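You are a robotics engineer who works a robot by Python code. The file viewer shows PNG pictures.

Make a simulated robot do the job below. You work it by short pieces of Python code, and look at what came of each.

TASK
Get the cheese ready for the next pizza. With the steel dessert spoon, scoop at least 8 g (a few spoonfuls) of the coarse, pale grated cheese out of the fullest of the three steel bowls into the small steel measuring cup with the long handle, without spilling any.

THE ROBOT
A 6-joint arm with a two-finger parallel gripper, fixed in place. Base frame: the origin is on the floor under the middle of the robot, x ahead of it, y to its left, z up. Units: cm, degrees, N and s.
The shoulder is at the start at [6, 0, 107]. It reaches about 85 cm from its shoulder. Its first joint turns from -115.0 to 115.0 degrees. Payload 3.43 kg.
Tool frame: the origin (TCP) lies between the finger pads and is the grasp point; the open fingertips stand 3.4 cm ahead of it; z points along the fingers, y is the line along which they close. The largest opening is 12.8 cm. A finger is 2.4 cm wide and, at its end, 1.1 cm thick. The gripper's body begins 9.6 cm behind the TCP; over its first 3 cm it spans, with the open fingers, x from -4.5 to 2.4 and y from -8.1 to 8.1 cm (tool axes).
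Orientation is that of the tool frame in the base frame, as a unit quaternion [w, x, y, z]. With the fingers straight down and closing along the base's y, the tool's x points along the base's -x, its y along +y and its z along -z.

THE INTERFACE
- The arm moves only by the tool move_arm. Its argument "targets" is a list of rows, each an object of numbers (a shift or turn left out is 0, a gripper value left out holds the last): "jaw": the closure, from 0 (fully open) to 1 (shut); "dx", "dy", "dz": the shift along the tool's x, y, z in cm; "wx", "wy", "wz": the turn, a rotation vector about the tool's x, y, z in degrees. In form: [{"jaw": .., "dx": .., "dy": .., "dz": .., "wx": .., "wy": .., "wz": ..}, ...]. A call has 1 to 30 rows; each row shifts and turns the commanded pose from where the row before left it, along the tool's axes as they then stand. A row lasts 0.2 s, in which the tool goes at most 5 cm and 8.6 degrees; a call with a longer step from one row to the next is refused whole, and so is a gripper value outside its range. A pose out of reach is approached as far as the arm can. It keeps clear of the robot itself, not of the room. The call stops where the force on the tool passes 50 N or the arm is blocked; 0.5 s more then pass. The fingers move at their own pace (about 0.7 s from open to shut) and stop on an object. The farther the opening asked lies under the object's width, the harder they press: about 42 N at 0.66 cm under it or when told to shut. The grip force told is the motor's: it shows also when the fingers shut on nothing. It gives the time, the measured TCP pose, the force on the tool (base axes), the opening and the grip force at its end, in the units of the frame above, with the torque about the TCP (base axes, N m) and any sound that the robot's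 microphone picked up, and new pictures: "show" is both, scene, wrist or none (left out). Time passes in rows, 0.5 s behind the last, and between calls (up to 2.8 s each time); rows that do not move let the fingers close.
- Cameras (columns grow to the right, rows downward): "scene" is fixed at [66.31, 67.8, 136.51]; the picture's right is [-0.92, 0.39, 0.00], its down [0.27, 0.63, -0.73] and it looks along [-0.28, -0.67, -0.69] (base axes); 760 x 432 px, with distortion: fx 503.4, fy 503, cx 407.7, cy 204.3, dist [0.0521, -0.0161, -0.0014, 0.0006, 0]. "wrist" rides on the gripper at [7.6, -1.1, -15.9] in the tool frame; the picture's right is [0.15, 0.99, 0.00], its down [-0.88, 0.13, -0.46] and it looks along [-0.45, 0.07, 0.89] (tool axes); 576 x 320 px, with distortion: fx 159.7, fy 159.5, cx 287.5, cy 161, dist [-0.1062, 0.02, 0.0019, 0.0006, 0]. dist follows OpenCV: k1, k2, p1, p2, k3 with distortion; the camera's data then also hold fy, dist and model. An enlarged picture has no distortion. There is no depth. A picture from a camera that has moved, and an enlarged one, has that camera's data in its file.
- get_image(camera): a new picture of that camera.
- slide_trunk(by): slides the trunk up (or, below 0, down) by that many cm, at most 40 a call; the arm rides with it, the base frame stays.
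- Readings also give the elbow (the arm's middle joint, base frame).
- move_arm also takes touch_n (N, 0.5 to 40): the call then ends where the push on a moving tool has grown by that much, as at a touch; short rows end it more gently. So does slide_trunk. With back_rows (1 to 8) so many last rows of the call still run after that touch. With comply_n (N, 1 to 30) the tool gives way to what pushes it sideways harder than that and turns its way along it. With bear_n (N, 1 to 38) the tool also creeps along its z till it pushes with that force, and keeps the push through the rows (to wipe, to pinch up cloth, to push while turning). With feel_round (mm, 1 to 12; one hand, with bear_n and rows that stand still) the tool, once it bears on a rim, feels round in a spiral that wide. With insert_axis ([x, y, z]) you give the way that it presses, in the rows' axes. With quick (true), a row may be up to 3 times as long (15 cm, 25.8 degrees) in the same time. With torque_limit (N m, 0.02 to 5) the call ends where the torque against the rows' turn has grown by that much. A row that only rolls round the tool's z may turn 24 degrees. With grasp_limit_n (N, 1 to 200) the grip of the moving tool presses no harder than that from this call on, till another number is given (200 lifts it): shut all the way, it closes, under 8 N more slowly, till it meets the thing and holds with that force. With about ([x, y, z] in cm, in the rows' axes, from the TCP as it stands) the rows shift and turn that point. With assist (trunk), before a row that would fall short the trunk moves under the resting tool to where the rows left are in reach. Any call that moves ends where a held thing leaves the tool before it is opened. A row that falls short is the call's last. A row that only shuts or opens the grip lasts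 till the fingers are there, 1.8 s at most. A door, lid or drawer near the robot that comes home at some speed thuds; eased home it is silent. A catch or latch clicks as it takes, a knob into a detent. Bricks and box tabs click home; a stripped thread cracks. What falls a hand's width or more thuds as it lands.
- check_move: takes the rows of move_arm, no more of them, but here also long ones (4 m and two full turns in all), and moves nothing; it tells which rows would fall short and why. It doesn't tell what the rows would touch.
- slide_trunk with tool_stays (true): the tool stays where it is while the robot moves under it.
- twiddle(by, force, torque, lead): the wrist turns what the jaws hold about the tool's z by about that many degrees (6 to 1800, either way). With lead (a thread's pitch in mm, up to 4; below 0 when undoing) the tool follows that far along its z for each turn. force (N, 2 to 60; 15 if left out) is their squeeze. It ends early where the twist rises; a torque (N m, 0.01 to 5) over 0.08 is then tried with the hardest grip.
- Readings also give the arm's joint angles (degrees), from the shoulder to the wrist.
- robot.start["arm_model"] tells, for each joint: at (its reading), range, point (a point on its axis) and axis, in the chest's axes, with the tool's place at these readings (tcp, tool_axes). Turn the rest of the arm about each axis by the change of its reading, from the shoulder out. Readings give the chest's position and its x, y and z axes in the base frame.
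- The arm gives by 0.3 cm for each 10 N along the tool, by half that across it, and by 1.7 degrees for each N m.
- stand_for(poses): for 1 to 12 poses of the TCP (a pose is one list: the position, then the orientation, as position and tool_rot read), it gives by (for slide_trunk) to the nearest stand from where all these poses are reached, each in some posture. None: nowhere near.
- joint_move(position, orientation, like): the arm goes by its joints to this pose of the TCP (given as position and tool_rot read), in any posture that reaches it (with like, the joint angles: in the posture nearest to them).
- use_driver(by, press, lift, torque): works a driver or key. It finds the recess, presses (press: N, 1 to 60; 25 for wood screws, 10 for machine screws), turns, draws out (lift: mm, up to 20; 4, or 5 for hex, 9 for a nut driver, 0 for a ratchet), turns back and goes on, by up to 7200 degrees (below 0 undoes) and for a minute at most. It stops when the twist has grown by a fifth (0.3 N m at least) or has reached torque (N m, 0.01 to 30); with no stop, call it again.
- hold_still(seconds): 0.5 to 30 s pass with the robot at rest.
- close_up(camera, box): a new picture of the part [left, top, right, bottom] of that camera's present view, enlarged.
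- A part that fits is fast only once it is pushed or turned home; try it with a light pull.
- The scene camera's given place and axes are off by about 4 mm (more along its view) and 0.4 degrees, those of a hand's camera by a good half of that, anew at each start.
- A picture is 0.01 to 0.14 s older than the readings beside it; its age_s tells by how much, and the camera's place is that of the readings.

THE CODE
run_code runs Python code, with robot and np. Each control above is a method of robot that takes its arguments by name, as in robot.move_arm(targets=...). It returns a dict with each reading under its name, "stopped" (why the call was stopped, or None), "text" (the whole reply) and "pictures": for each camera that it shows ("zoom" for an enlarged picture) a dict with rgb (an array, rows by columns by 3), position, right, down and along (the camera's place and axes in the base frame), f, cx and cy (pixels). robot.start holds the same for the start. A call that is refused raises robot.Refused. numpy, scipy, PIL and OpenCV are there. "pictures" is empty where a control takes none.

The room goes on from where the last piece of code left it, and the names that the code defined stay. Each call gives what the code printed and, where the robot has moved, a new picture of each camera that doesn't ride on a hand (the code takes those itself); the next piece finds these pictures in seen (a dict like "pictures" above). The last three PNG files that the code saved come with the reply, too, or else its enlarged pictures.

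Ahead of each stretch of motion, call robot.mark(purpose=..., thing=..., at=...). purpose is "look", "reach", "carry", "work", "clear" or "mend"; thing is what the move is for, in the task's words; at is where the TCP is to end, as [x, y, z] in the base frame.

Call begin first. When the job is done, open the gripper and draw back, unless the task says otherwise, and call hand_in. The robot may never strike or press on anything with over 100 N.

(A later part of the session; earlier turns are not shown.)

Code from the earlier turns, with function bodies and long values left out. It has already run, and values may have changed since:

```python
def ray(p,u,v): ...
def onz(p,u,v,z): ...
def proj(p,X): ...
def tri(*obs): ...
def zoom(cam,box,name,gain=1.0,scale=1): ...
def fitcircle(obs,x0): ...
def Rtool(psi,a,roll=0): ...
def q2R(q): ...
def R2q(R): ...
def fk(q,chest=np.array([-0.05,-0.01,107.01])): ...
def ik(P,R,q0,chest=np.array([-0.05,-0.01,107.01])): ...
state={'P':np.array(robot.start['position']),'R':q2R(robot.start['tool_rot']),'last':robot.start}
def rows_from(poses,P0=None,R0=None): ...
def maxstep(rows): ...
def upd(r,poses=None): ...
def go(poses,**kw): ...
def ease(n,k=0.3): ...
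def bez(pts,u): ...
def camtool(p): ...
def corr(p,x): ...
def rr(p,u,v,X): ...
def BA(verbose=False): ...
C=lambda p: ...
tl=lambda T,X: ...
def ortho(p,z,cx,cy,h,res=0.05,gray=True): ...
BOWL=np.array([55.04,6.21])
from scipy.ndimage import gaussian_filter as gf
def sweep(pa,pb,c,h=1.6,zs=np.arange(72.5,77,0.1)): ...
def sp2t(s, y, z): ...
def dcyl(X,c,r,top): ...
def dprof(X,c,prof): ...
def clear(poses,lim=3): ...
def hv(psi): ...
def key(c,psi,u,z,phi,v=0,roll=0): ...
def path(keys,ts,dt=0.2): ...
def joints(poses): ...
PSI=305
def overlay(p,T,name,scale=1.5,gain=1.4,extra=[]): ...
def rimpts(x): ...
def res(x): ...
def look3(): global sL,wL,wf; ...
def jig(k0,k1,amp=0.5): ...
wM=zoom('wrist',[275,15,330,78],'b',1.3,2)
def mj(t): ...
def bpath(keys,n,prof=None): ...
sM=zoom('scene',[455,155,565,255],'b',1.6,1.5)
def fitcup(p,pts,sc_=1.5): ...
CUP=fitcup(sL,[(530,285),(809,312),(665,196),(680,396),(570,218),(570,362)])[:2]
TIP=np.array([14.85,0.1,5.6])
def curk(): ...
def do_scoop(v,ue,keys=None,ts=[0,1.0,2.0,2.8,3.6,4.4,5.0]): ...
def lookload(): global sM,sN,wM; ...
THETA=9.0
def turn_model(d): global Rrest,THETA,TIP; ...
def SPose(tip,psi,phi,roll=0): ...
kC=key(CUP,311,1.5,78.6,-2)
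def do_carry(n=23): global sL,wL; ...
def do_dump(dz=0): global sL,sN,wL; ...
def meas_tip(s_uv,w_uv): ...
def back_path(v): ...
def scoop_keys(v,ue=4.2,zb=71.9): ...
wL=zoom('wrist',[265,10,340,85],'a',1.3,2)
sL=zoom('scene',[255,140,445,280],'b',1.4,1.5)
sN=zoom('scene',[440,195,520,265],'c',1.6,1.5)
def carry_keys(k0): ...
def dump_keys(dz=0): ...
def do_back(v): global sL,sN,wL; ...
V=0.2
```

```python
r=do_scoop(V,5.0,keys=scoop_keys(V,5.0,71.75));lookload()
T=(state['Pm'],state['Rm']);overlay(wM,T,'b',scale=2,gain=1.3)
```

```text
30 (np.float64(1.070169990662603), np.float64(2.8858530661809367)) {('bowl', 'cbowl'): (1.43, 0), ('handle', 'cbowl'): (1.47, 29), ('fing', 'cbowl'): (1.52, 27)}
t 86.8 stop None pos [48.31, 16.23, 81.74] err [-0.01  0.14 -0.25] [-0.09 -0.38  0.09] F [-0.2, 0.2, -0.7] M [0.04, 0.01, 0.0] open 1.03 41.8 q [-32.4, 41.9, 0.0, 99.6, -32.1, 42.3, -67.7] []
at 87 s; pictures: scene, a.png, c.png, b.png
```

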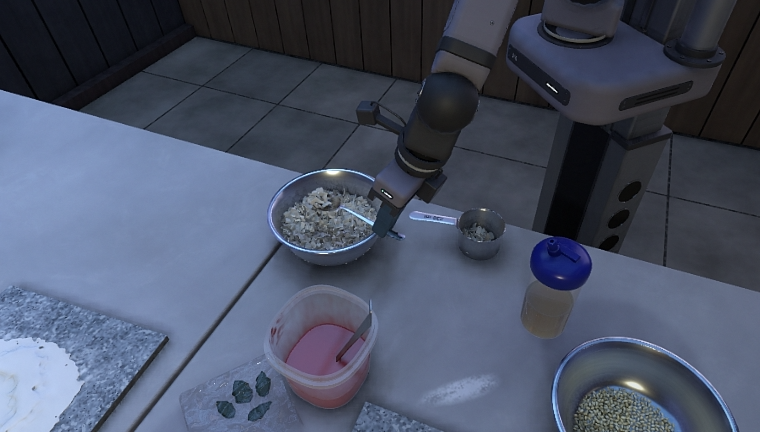

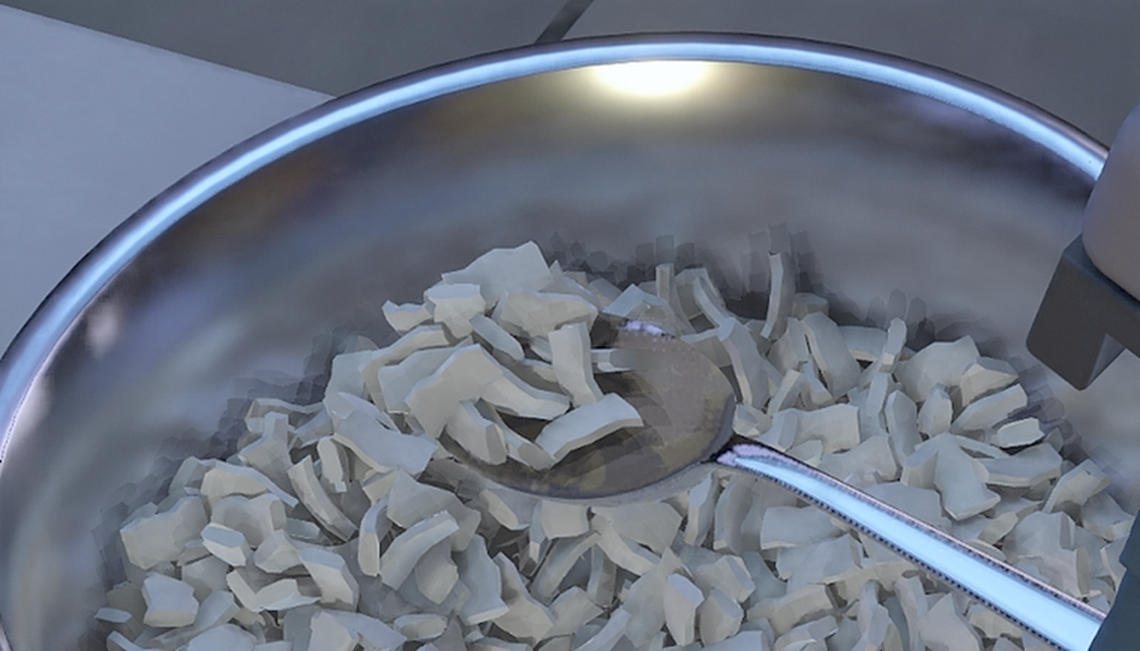

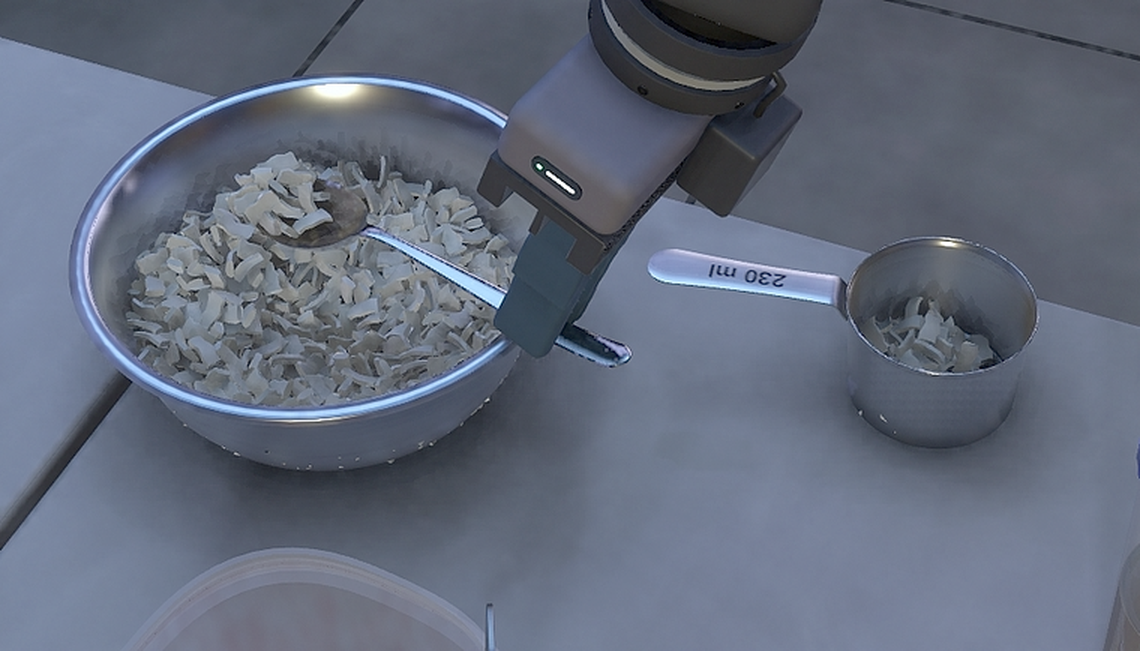

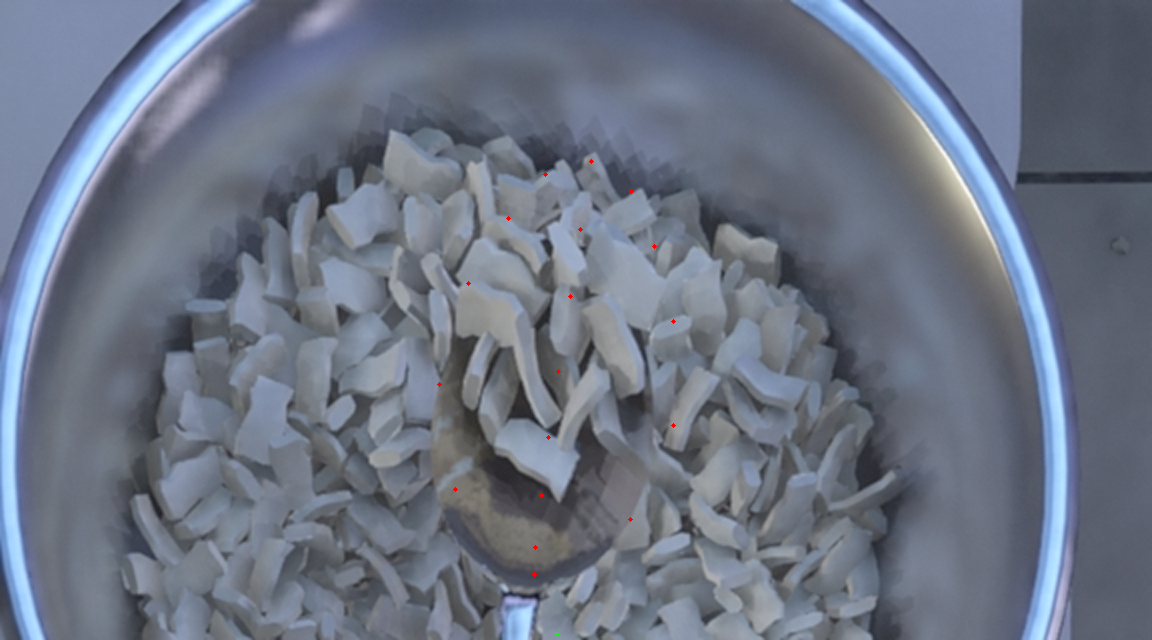

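```python
T6=(state['Pm'].copy(),state['Rm'].copy())
X,e=tri((C(sM),722/1.5,449/1.5),(C(wM),521/2,591/2));l=tl(T6,X);print('neck',X,e,l,np.degrees(np.arctan2(l[2]-3.05,l[0]+1.2)),'before',np.degrees(np.arctan2(5.29-3.05,9.8)))
turn_model(7.0);print(TIP,THETA,state['k'])
wK2=zoom('wrist',[250,115,325,180],'a',1.6,2)
sO=zoom('scene',[300,185,410,255],'b',1.6,1.5)
overlay(sO,T6,'b',gain=1.6);overlay(wM,T6,'c',scale=2)
```

```text
neck [53.93  8.16 78.97] [0.14, 0.14] [ 8.21 -0.    6.09] 17.89634468398238 before 12.875001559612476
[13.84  0.1   9.2 ] 22.20332925050643 [np.float64(57.54726590864889), np.float64(2.733859997927901), np.float64(78.41760987825971), 305, 1.0, 0]
at 87 s; pictures: a.png, b.png, c.png
```

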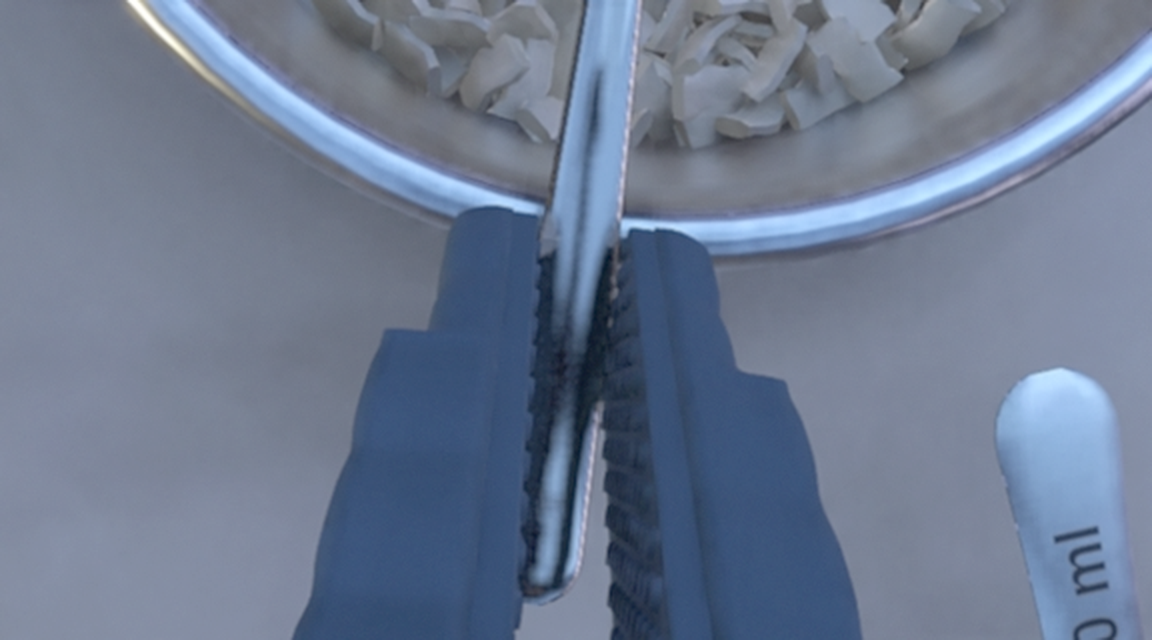

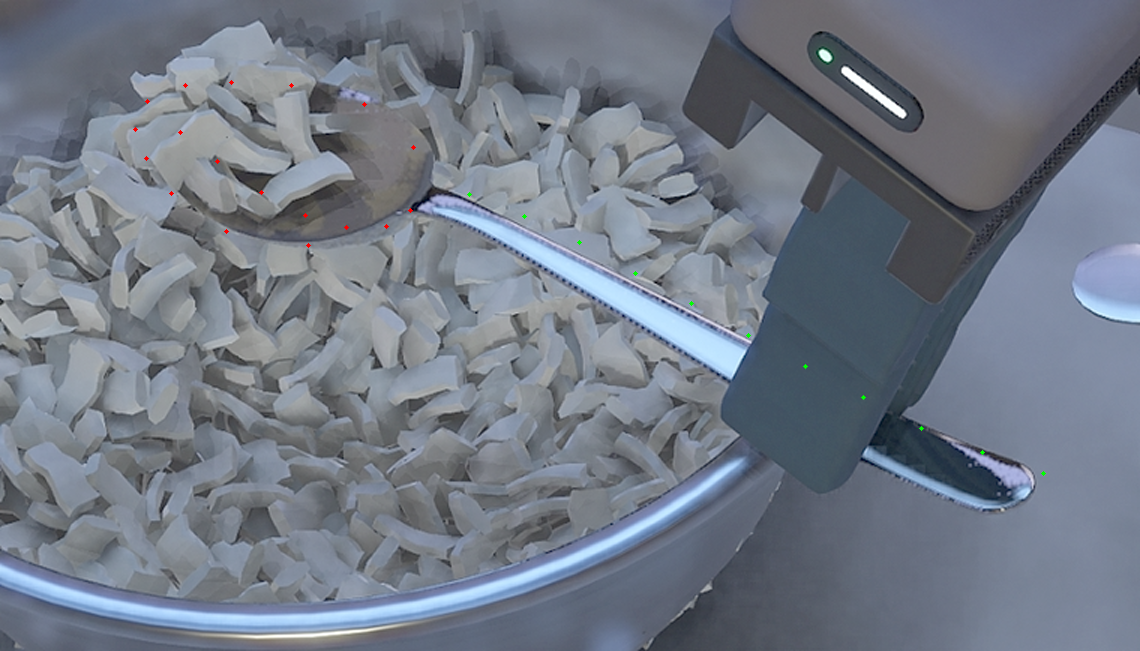

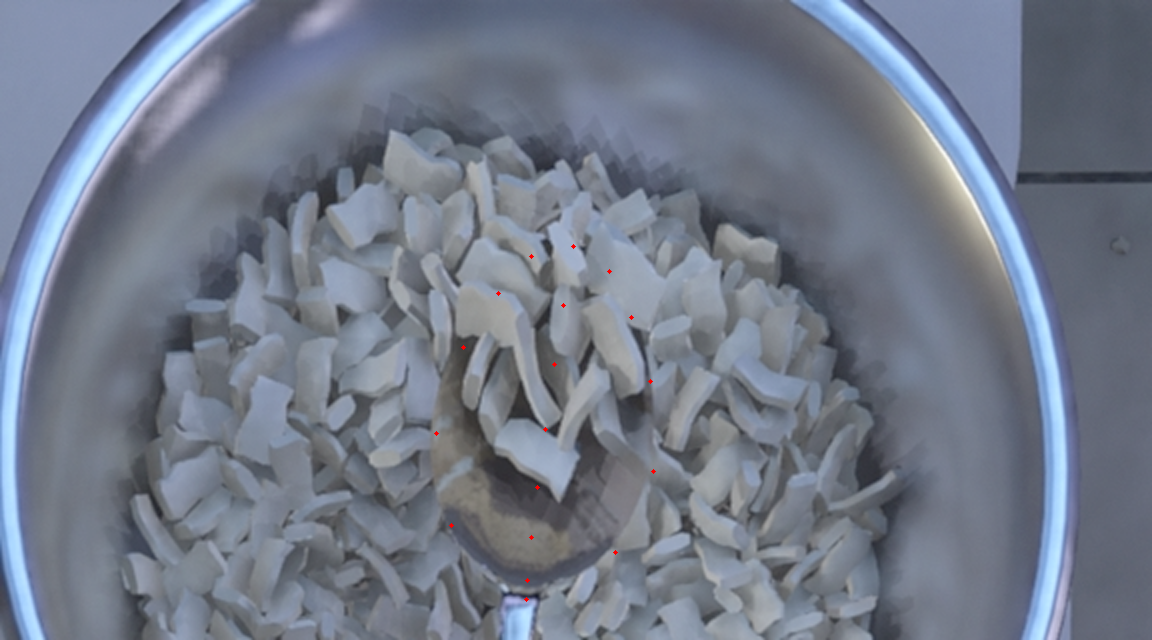

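```python
turn_model(-0.6)
def carry_keys(k0): return [k0,[k0[0]-.5,k0[1]+.2,81.5,PSI+1,-4,0],[47,5.5,81.8,PSI+5,-3,0],[35,14,81.8,PSI+8,-3,0],kC]
pc=bpath(carry_keys(curk()),23);joints(pc);t=robot.check_move(targets=rows_from(pc))['text'];print(t)
assert 'every row' in t
do_carry(23)
```

```text
qmin [-74.94  29.5   -0.    99.78 -37.91  42.09 -67.66] qmax [-32.38  41.62   0.   121.16 -27.33  46.34 -34.07] maxstep [5.14 1.97 0.   3.49 1.78 0.79 3.6 ]
every row is in reach
(np.float64(3.2474157335059584), np.float64(0.8606658661406446)) {('handle', 'cbowl'): (1.29, 0), ('fing', 'cbowl'): (1.55, 0), ('bowl', 'cbowl'): (2.47, 10), ('bowl', 'cup'): (2.57, 22)}
t 91.5 stop None pos [22.6, 29.32, 81.22] err [ 0.16  0.17 -0.1 ] [ 0.11 -0.21  0.12] F [-0.5, -0.6, -0.2] M [0.02, 0.03, 0.04] open 1.04 41.5 q [-74.9, 36.1, 0.0, 114.6, -27.2, 46.2, -34.1] []
at 92 s; pictures: scene, a.png, b.png, c.png
```

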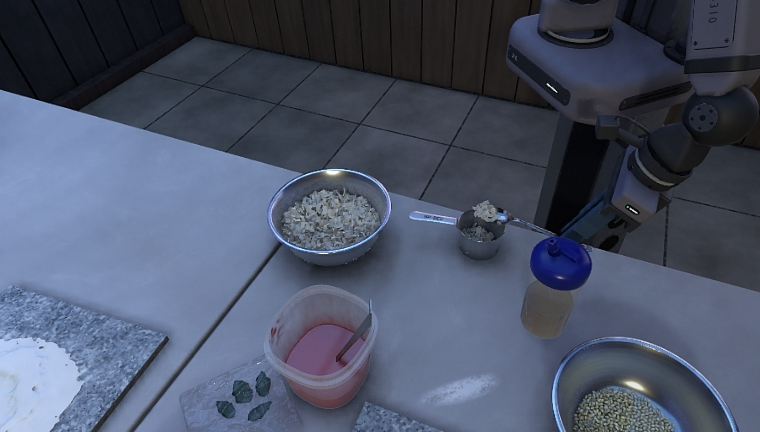

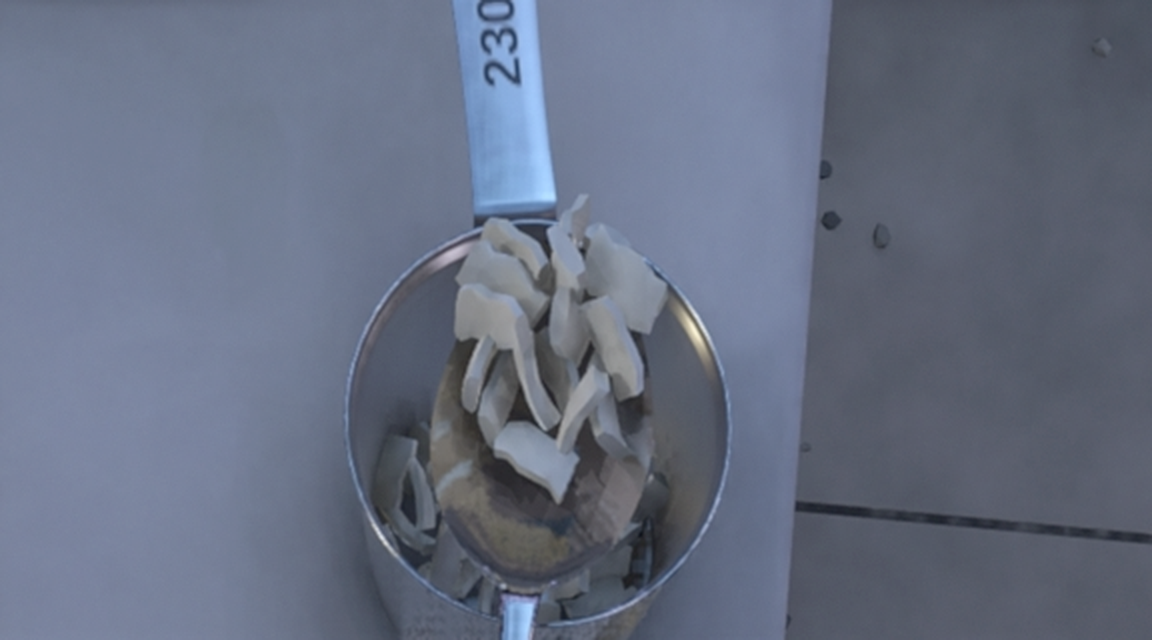

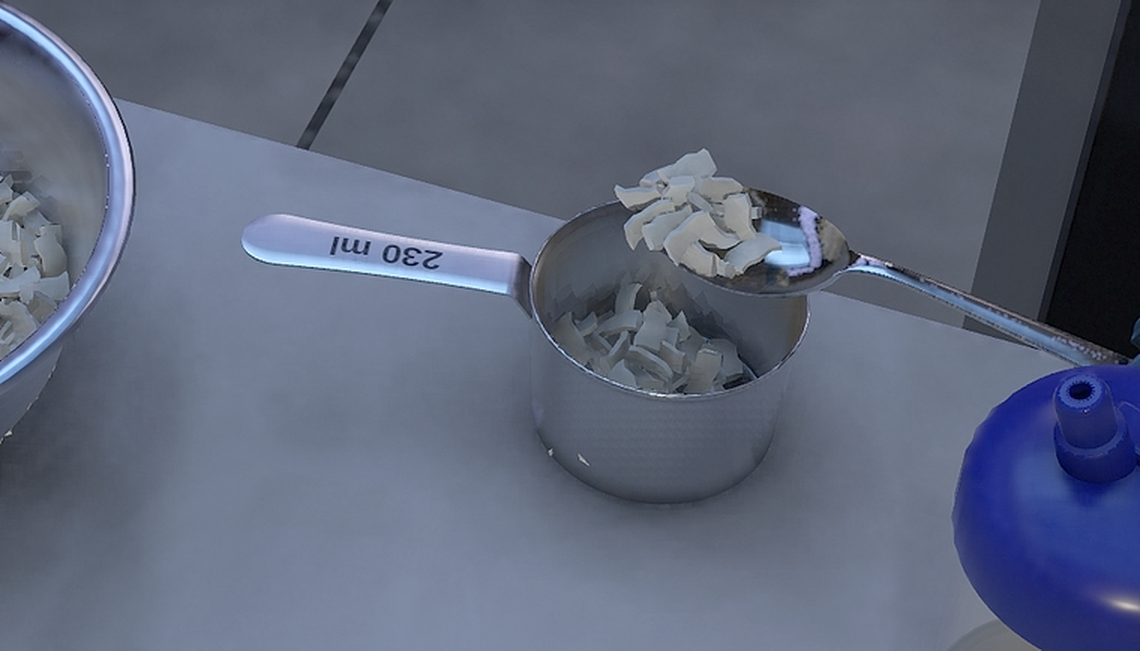

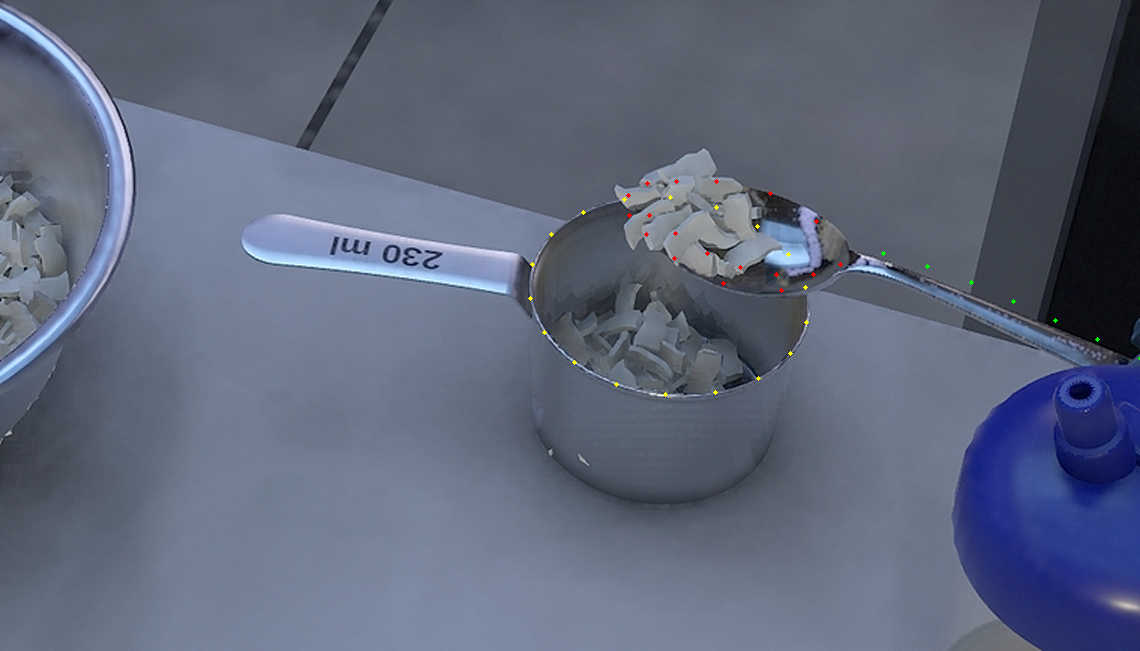

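```python
def dump_keys(dz=0): return [curk(),key(CUP,311,1.2,76.4,12),key(CUP,310,0.9,75.1,27),key(CUP,308,0.2,74.3+dz,46),key(CUP,305,-0.6,74.1+dz,65)]
do_dump()
```

```text
(np.float64(1.1274556718159399), np.float64(4.607459107080539)) {('bowl', 'cup'): (1.16, 10)}
t 95.4 stop None pos [29.66, 21.77, 89.98] err [ 0.04  0.17 -0.24] [ 0.19 -0.26 -0.01] F [-0.6, 0.4, -0.2] M [0.02, 0.0, -0.01] open 1.03 42.2 q [-12.6, 25.3, 0.0, 123.8, 47.0, 60.9, -147.2] []
at 96 s; pictures: scene, a.png, b.png, c.png
```

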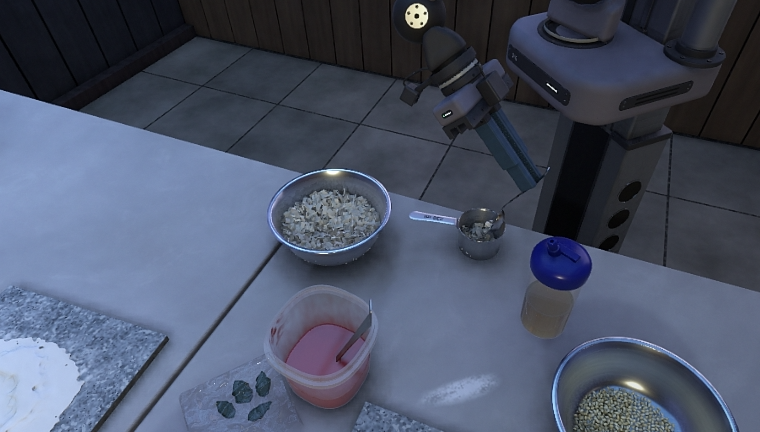

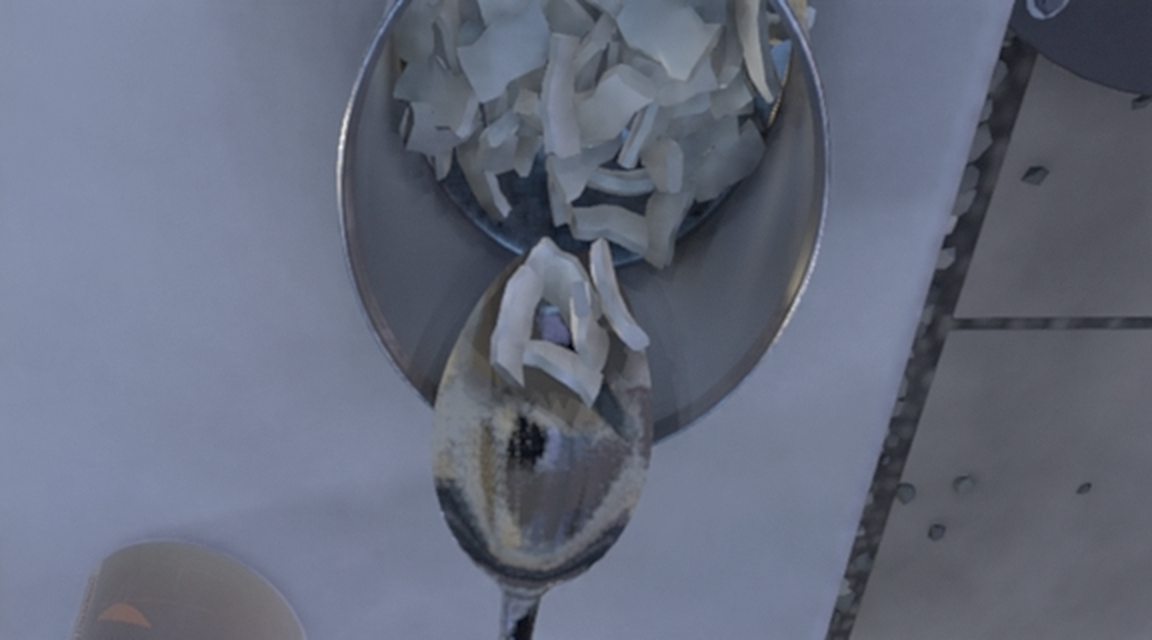

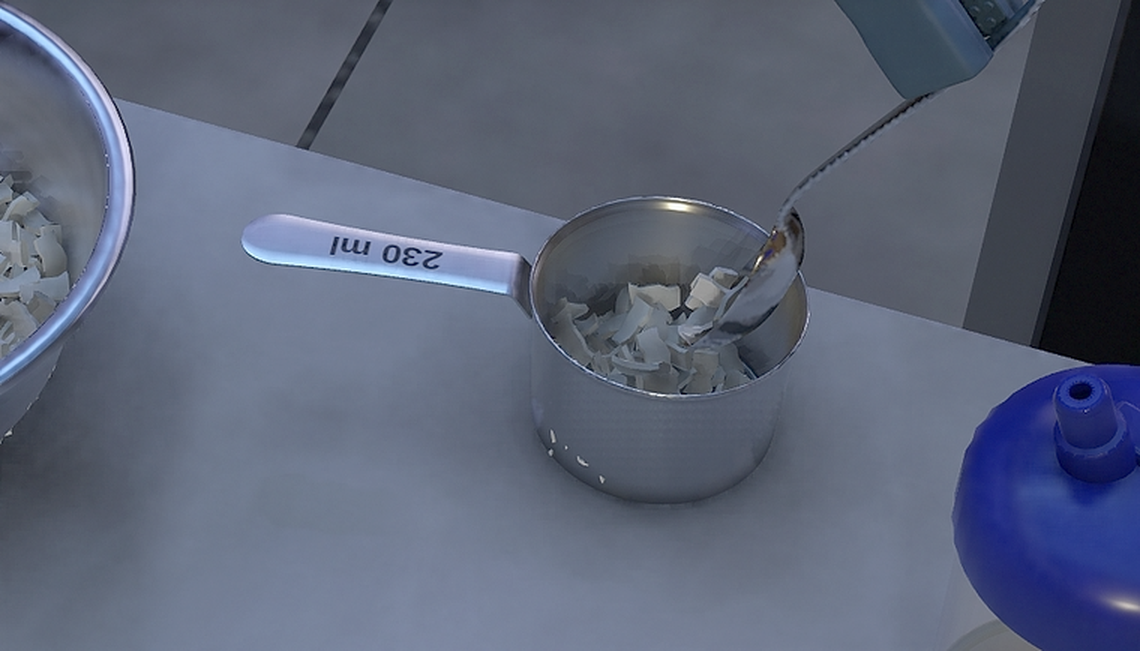

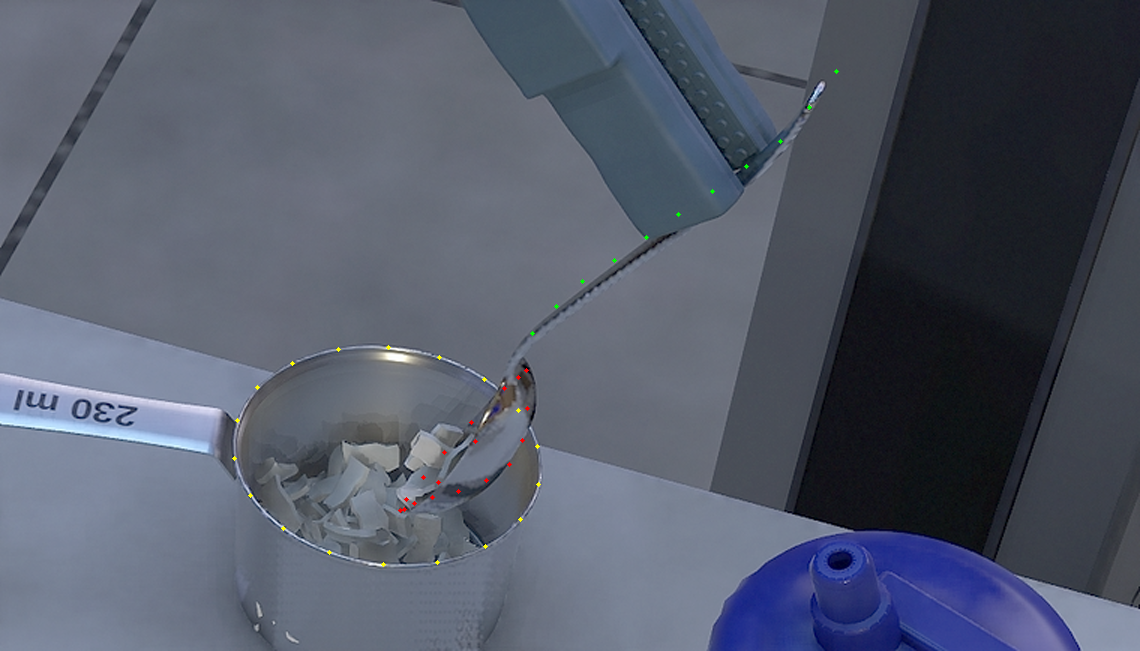

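```python
k0=curk();k1=key(CUP,304,-0.9,74.0,76);k2=key(CUP,303,-1.0,74.0,82)
pd=path([k0,k1],[0,.6])+jig(k1,k2,0.45);print(maxstep(rows_from(pd)),clear(pd));joints(pd)
t=robot.check_move(targets=rows_from(pd))['text'];print(t);assert 'every row' in t
robot.mark(purpose='work',thing='grated cheese into the measuring cup',at=pd[-1][0].tolist())
r=go(pd);state['k']=k2
wL=zoom('wrist',[265,10,340,85],'a',1.3,2)
sL=zoom('scene',[385,175,545,285],'b',1.4,1.5)
```

```text
(np.float64(1.3842984231224895), np.float64(5.318121263944619)) {('bowl', 'cup'): (1.49, 4)}
qmin [ -10.11   26.66   -0.    114.53   46.99   63.9  -157.01] qmax [   0.53   38.03    0.    122.56   48.21   77.47 -148.8 ] maxstep [4.28 3.97 0.   2.77 0.72 5.2  3.51]
every row is in reach
t 97.6 stop None pos [32.06, 18.06, 90.4] err [-0.14  0.14 -0.16] [ 0.43 -0.09  0.03] F [0.1, 0.3, -0.7] M [-0.02, -0.02, -0.02] open 1.03 42.1 q [0.3, 38.2, 0.0, 114.8, 48.5, 77.0, -157.3] []
at 98 s; pictures: scene, a.png, b.png
```

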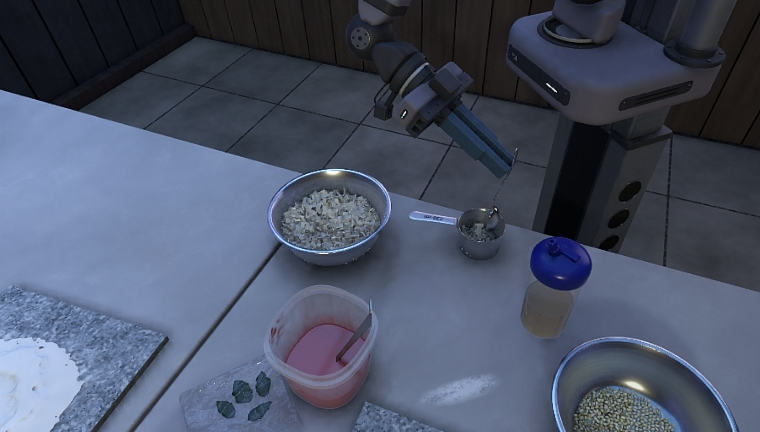

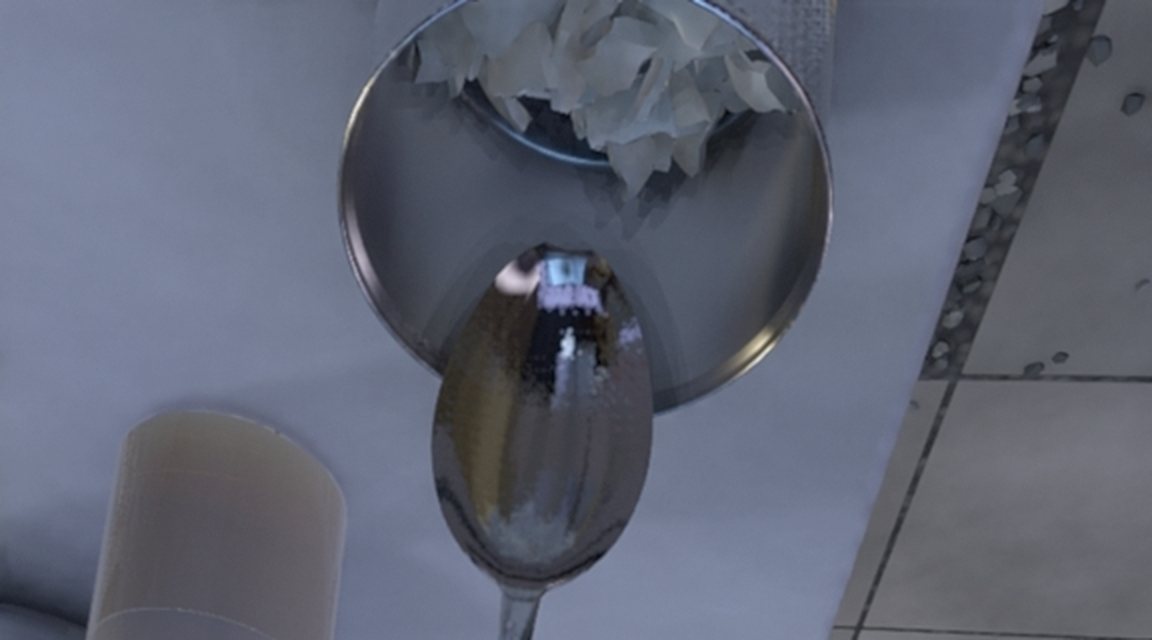

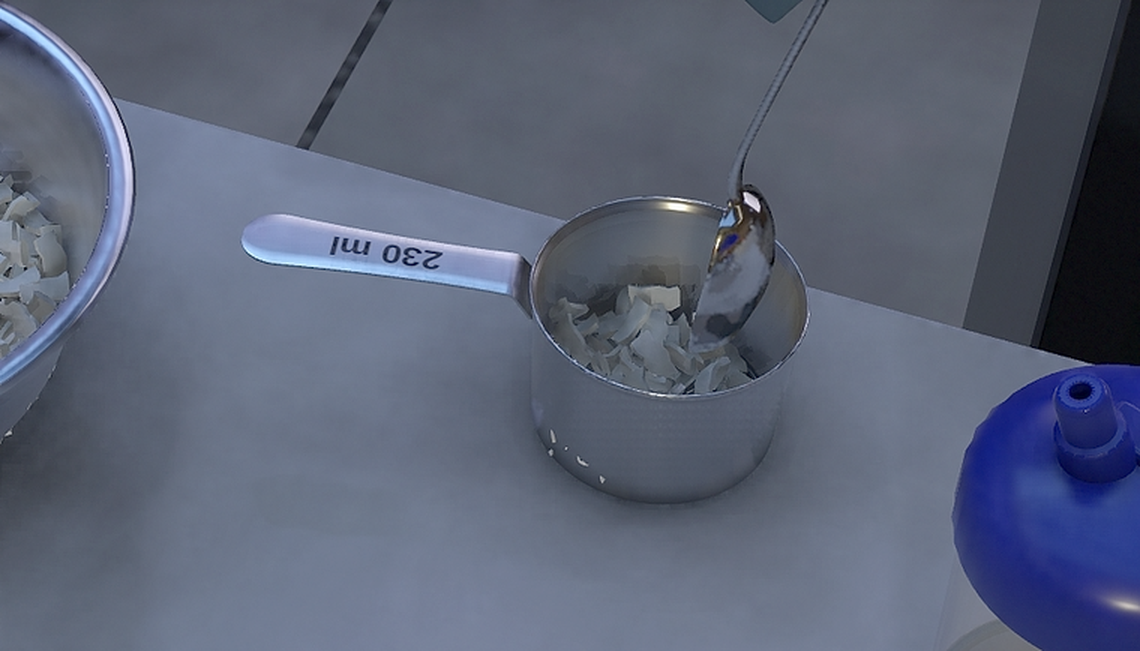

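```python
def back_path(v):
    k0=curk();kE=key(BOWL,PSI,-4.0,74.8,41,v);f=k0[4]
    keys=[k0,[k0[0]+.4,k0[1]-.4,77.2,304,f-6,0],[37,15.2,79.3,305,0.6*f+.4*38,0],[46.0+v*.3,11.8+v*.4,80.0,305,49,0],[kE[0]-1.3,kE[1]+1.0,77.8,305,42.5,0],kE]
    return path(keys,[0,.7,1.4,2.1,2.8,3.4]),kE
V=-1.5
do_back(V)
```

```text
(np.float64(1.994140866715484), np.float64(4.999359281003112)) {('bowl', 'cup'): (2.09, 0), ('bowl', 'cbowl'): (1.14, 15), ('handle', 'cbowl'): (2.51, 16)}
t 101.5 stop None pos [45.78, 17.18, 87.79] err [-0.02  0.21 -0.16] [-0.01 -0.08  0.  ] F [0.4, 0.1, 0.0] M [0.01, 0.04, 0.03] open 1.03 41.6 q [-13.0, 36.9, 0.0, 94.0, 21.2, 58.5, -124.7] []
at 101 s; pictures: scene, a.png, b.png, c.png
```

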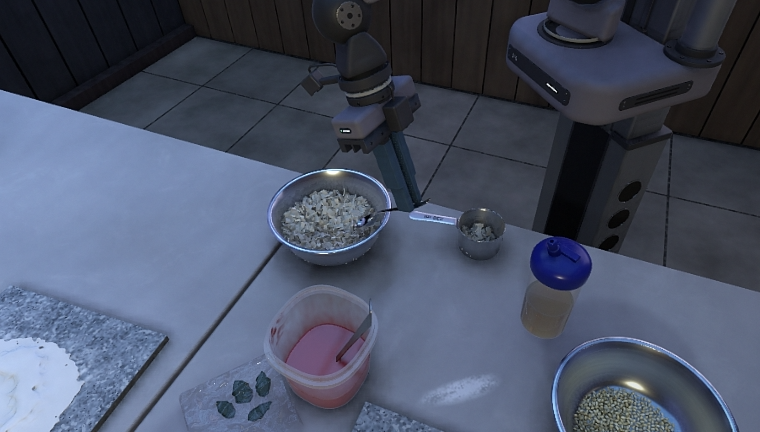

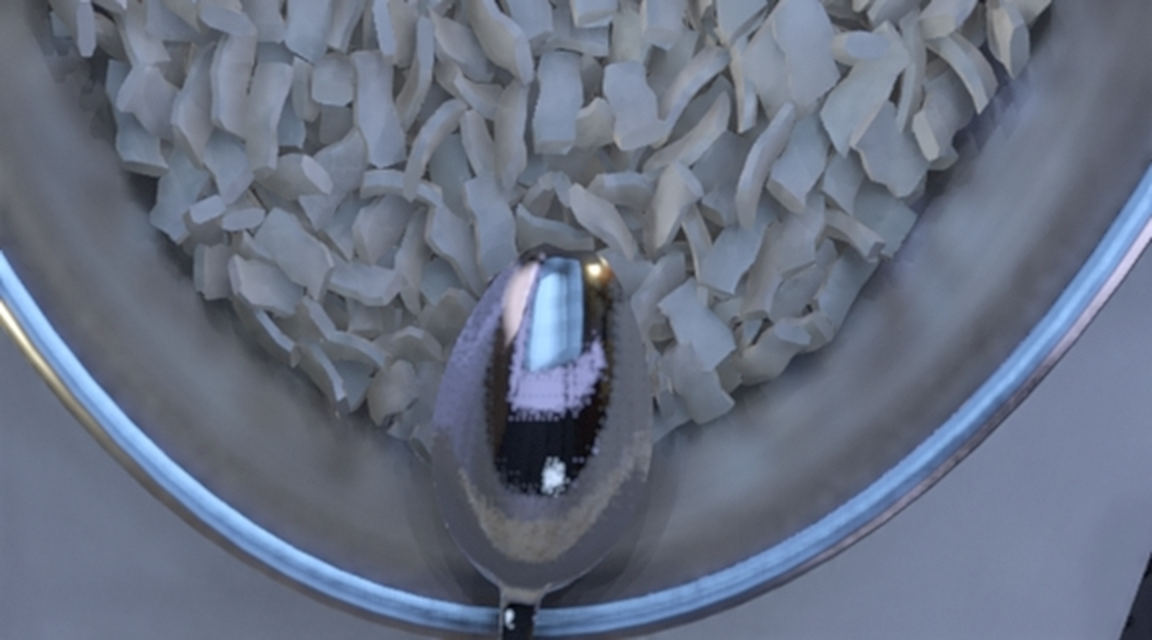

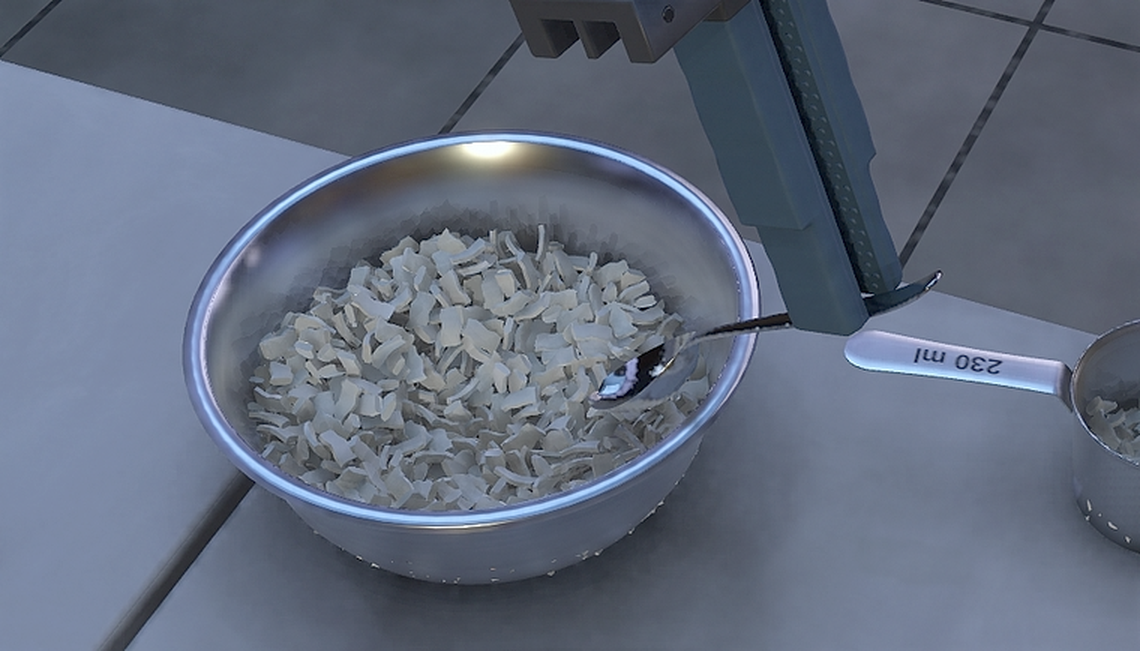

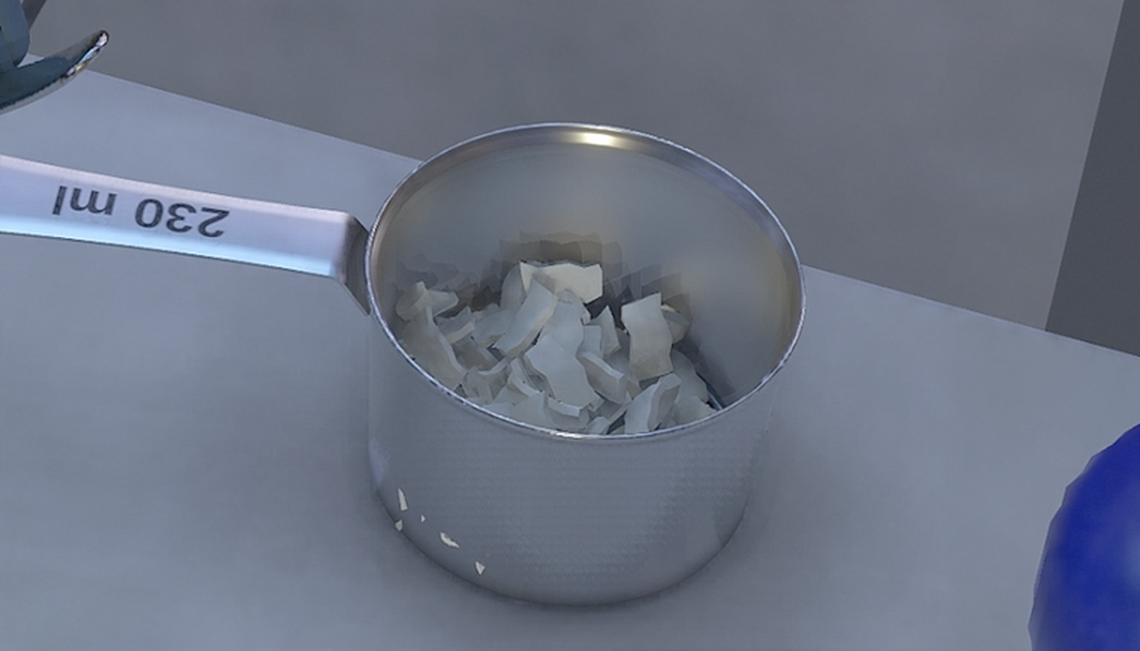

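```python
r=do_scoop(-2.0,4.3,keys=scoop_keys(-2.0,4.3,71.85));lookload()
T=(state['Pm'],state['Rm']);overlay(wM,T,'b',scale=2,gain=1.3)
```

```text
30 (np.float64(1.0702237766293232), np.float64(2.8858530661809394)) {('bowl', 'cbowl'): (1.22, 0), ('handle', 'cbowl'): (1.47, 29), ('fing', 'cbowl'): (1.6, 27)}
t 109.0 stop None pos [47.61, 16.11, 81.89] err [ 0.04  0.1  -0.08] [ 0.02 -0.14  0.3 ] F [-0.3, 0.7, 0.4] M [0.03, 0.0, 0.02] open 1.03 41.9 q [-36.4, 42.6, 0.0, 101.4, -41.0, 44.7, -56.4] []
at 109 s; pictures: scene, a.png, c.png, b.png
```

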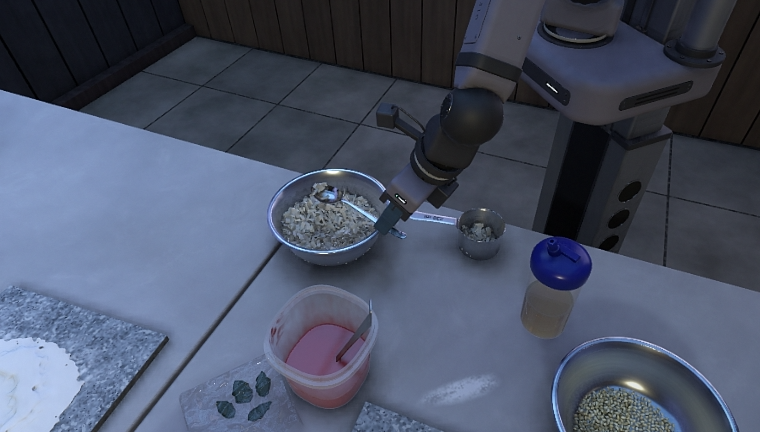

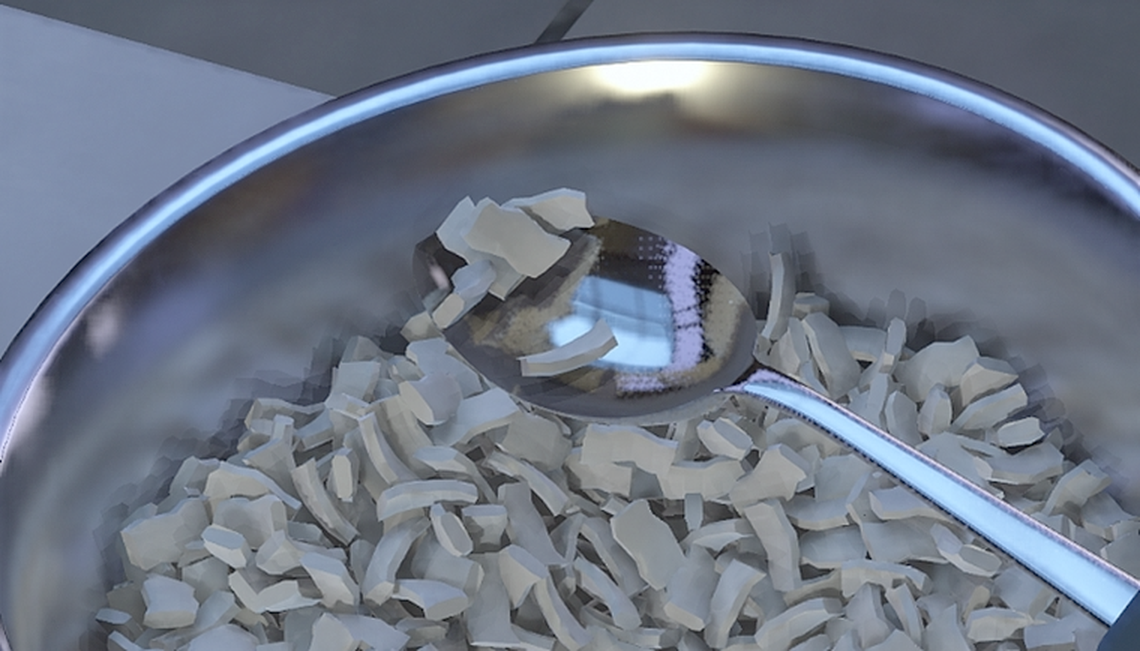

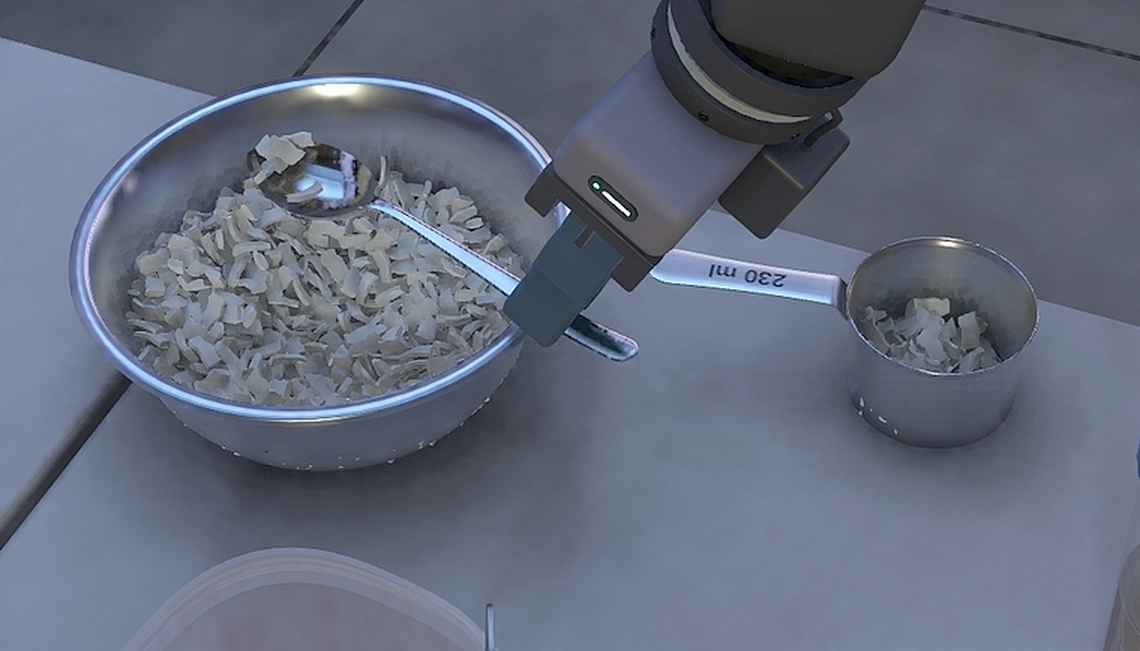

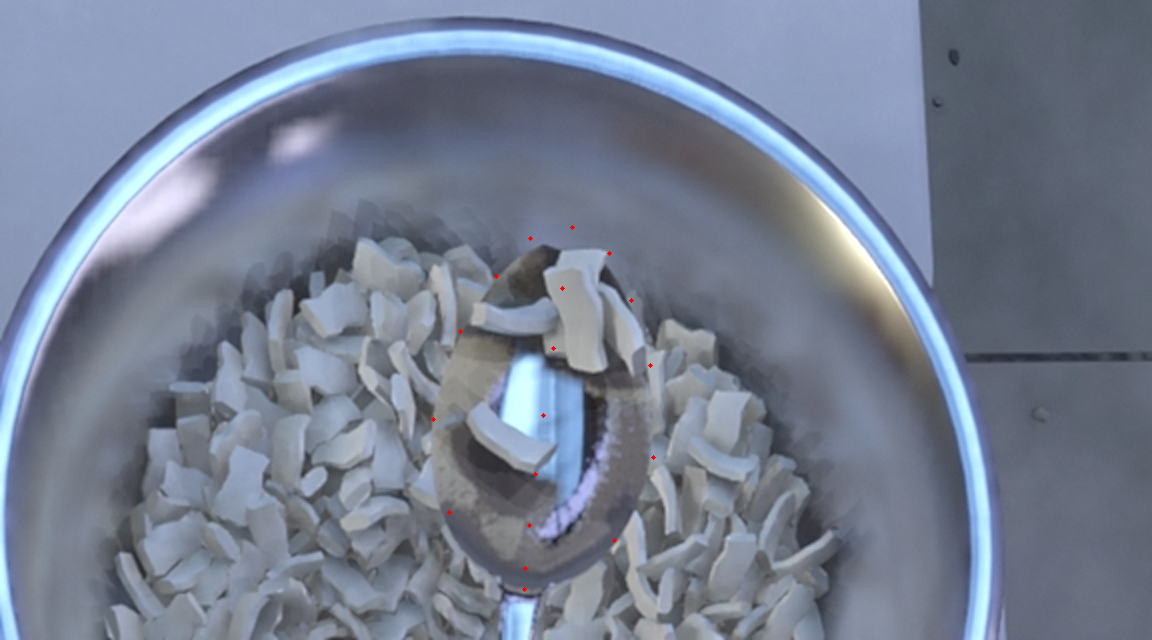

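```python
wS=zoom('wrist',[235,25,350,125],'a',1.3,2)
sS=zoom('scene',[275,178,385,258],'b',1.3,1.5)
zs=np.arange(71,75.6,0.1);res=0.06;h=9
sc_=[]
for z in zs:
    a=ortho(C(sS),z,*BOWL,h,res);b=ortho(C(wS),z,*BOWL,h,res)
    a=gf(a,1.2)-gf(a,10);b=gf(b,1.2)-gf(b,10);best=None
    for dx in(-3,0,3):
        bb=np.roll(b,dx,1);s=gf(a*bb,12)/np.sqrt(gf(a*a,12)*gf(bb*bb,12)+1e-6)
        best=s if best is None else np.maximum(best,s)
    sc_.append(best)
sc_=np.array(sc_);H=zs[sc_.argmax(0)];Q=sc_.max(0)
print('v\\u',np.arange(-6,7,1.5))
for v in np.arange(6,-6.1,-1.5):
    row=[]
    for u in np.arange(-6,7,1.5):
        k=key(BOWL,PSI,u,0,0,v);i=int((BOWL[1]+h-k[1])/res);j=int((k[0]-BOWL[0]+h)/res)
        row.append('%4.1f'%(H[i,j]-70) if Q[i,j]>.35 and np.hypot(u,v)<8 else '  . ')
    print('%5.1f'%v,' '.join(row))
```

```text
v\u [-6.  -4.5 -3.  -1.5  0.   1.5  3.   4.5  6. ]
  6.0   .    .    .    .    .   3.5  4.3  4.2   . 
  4.5  2.3   .   2.3   .    .   3.6  3.9  3.9  4.6
  3.0   .    .    .   2.3  2.2  2.2  3.8  3.7   . 
  1.5   .    .    .    .   1.9  1.9   .    .   1.7
  0.0   .    .    .    .    .    .    .    .    . 
 -1.5  1.1   .    .    .    .   1.1  3.0   .    . 
 -3.0  4.3  2.6  2.5   .   1.9  2.2  2.4   .    . 
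 -4.5  4.0   .    .    .   2.4   .    .    .    . 
 -6.0   .   2.3  2.6   .    .    .    .    .    .
at 109 s; pictures: a.png, b.png
```

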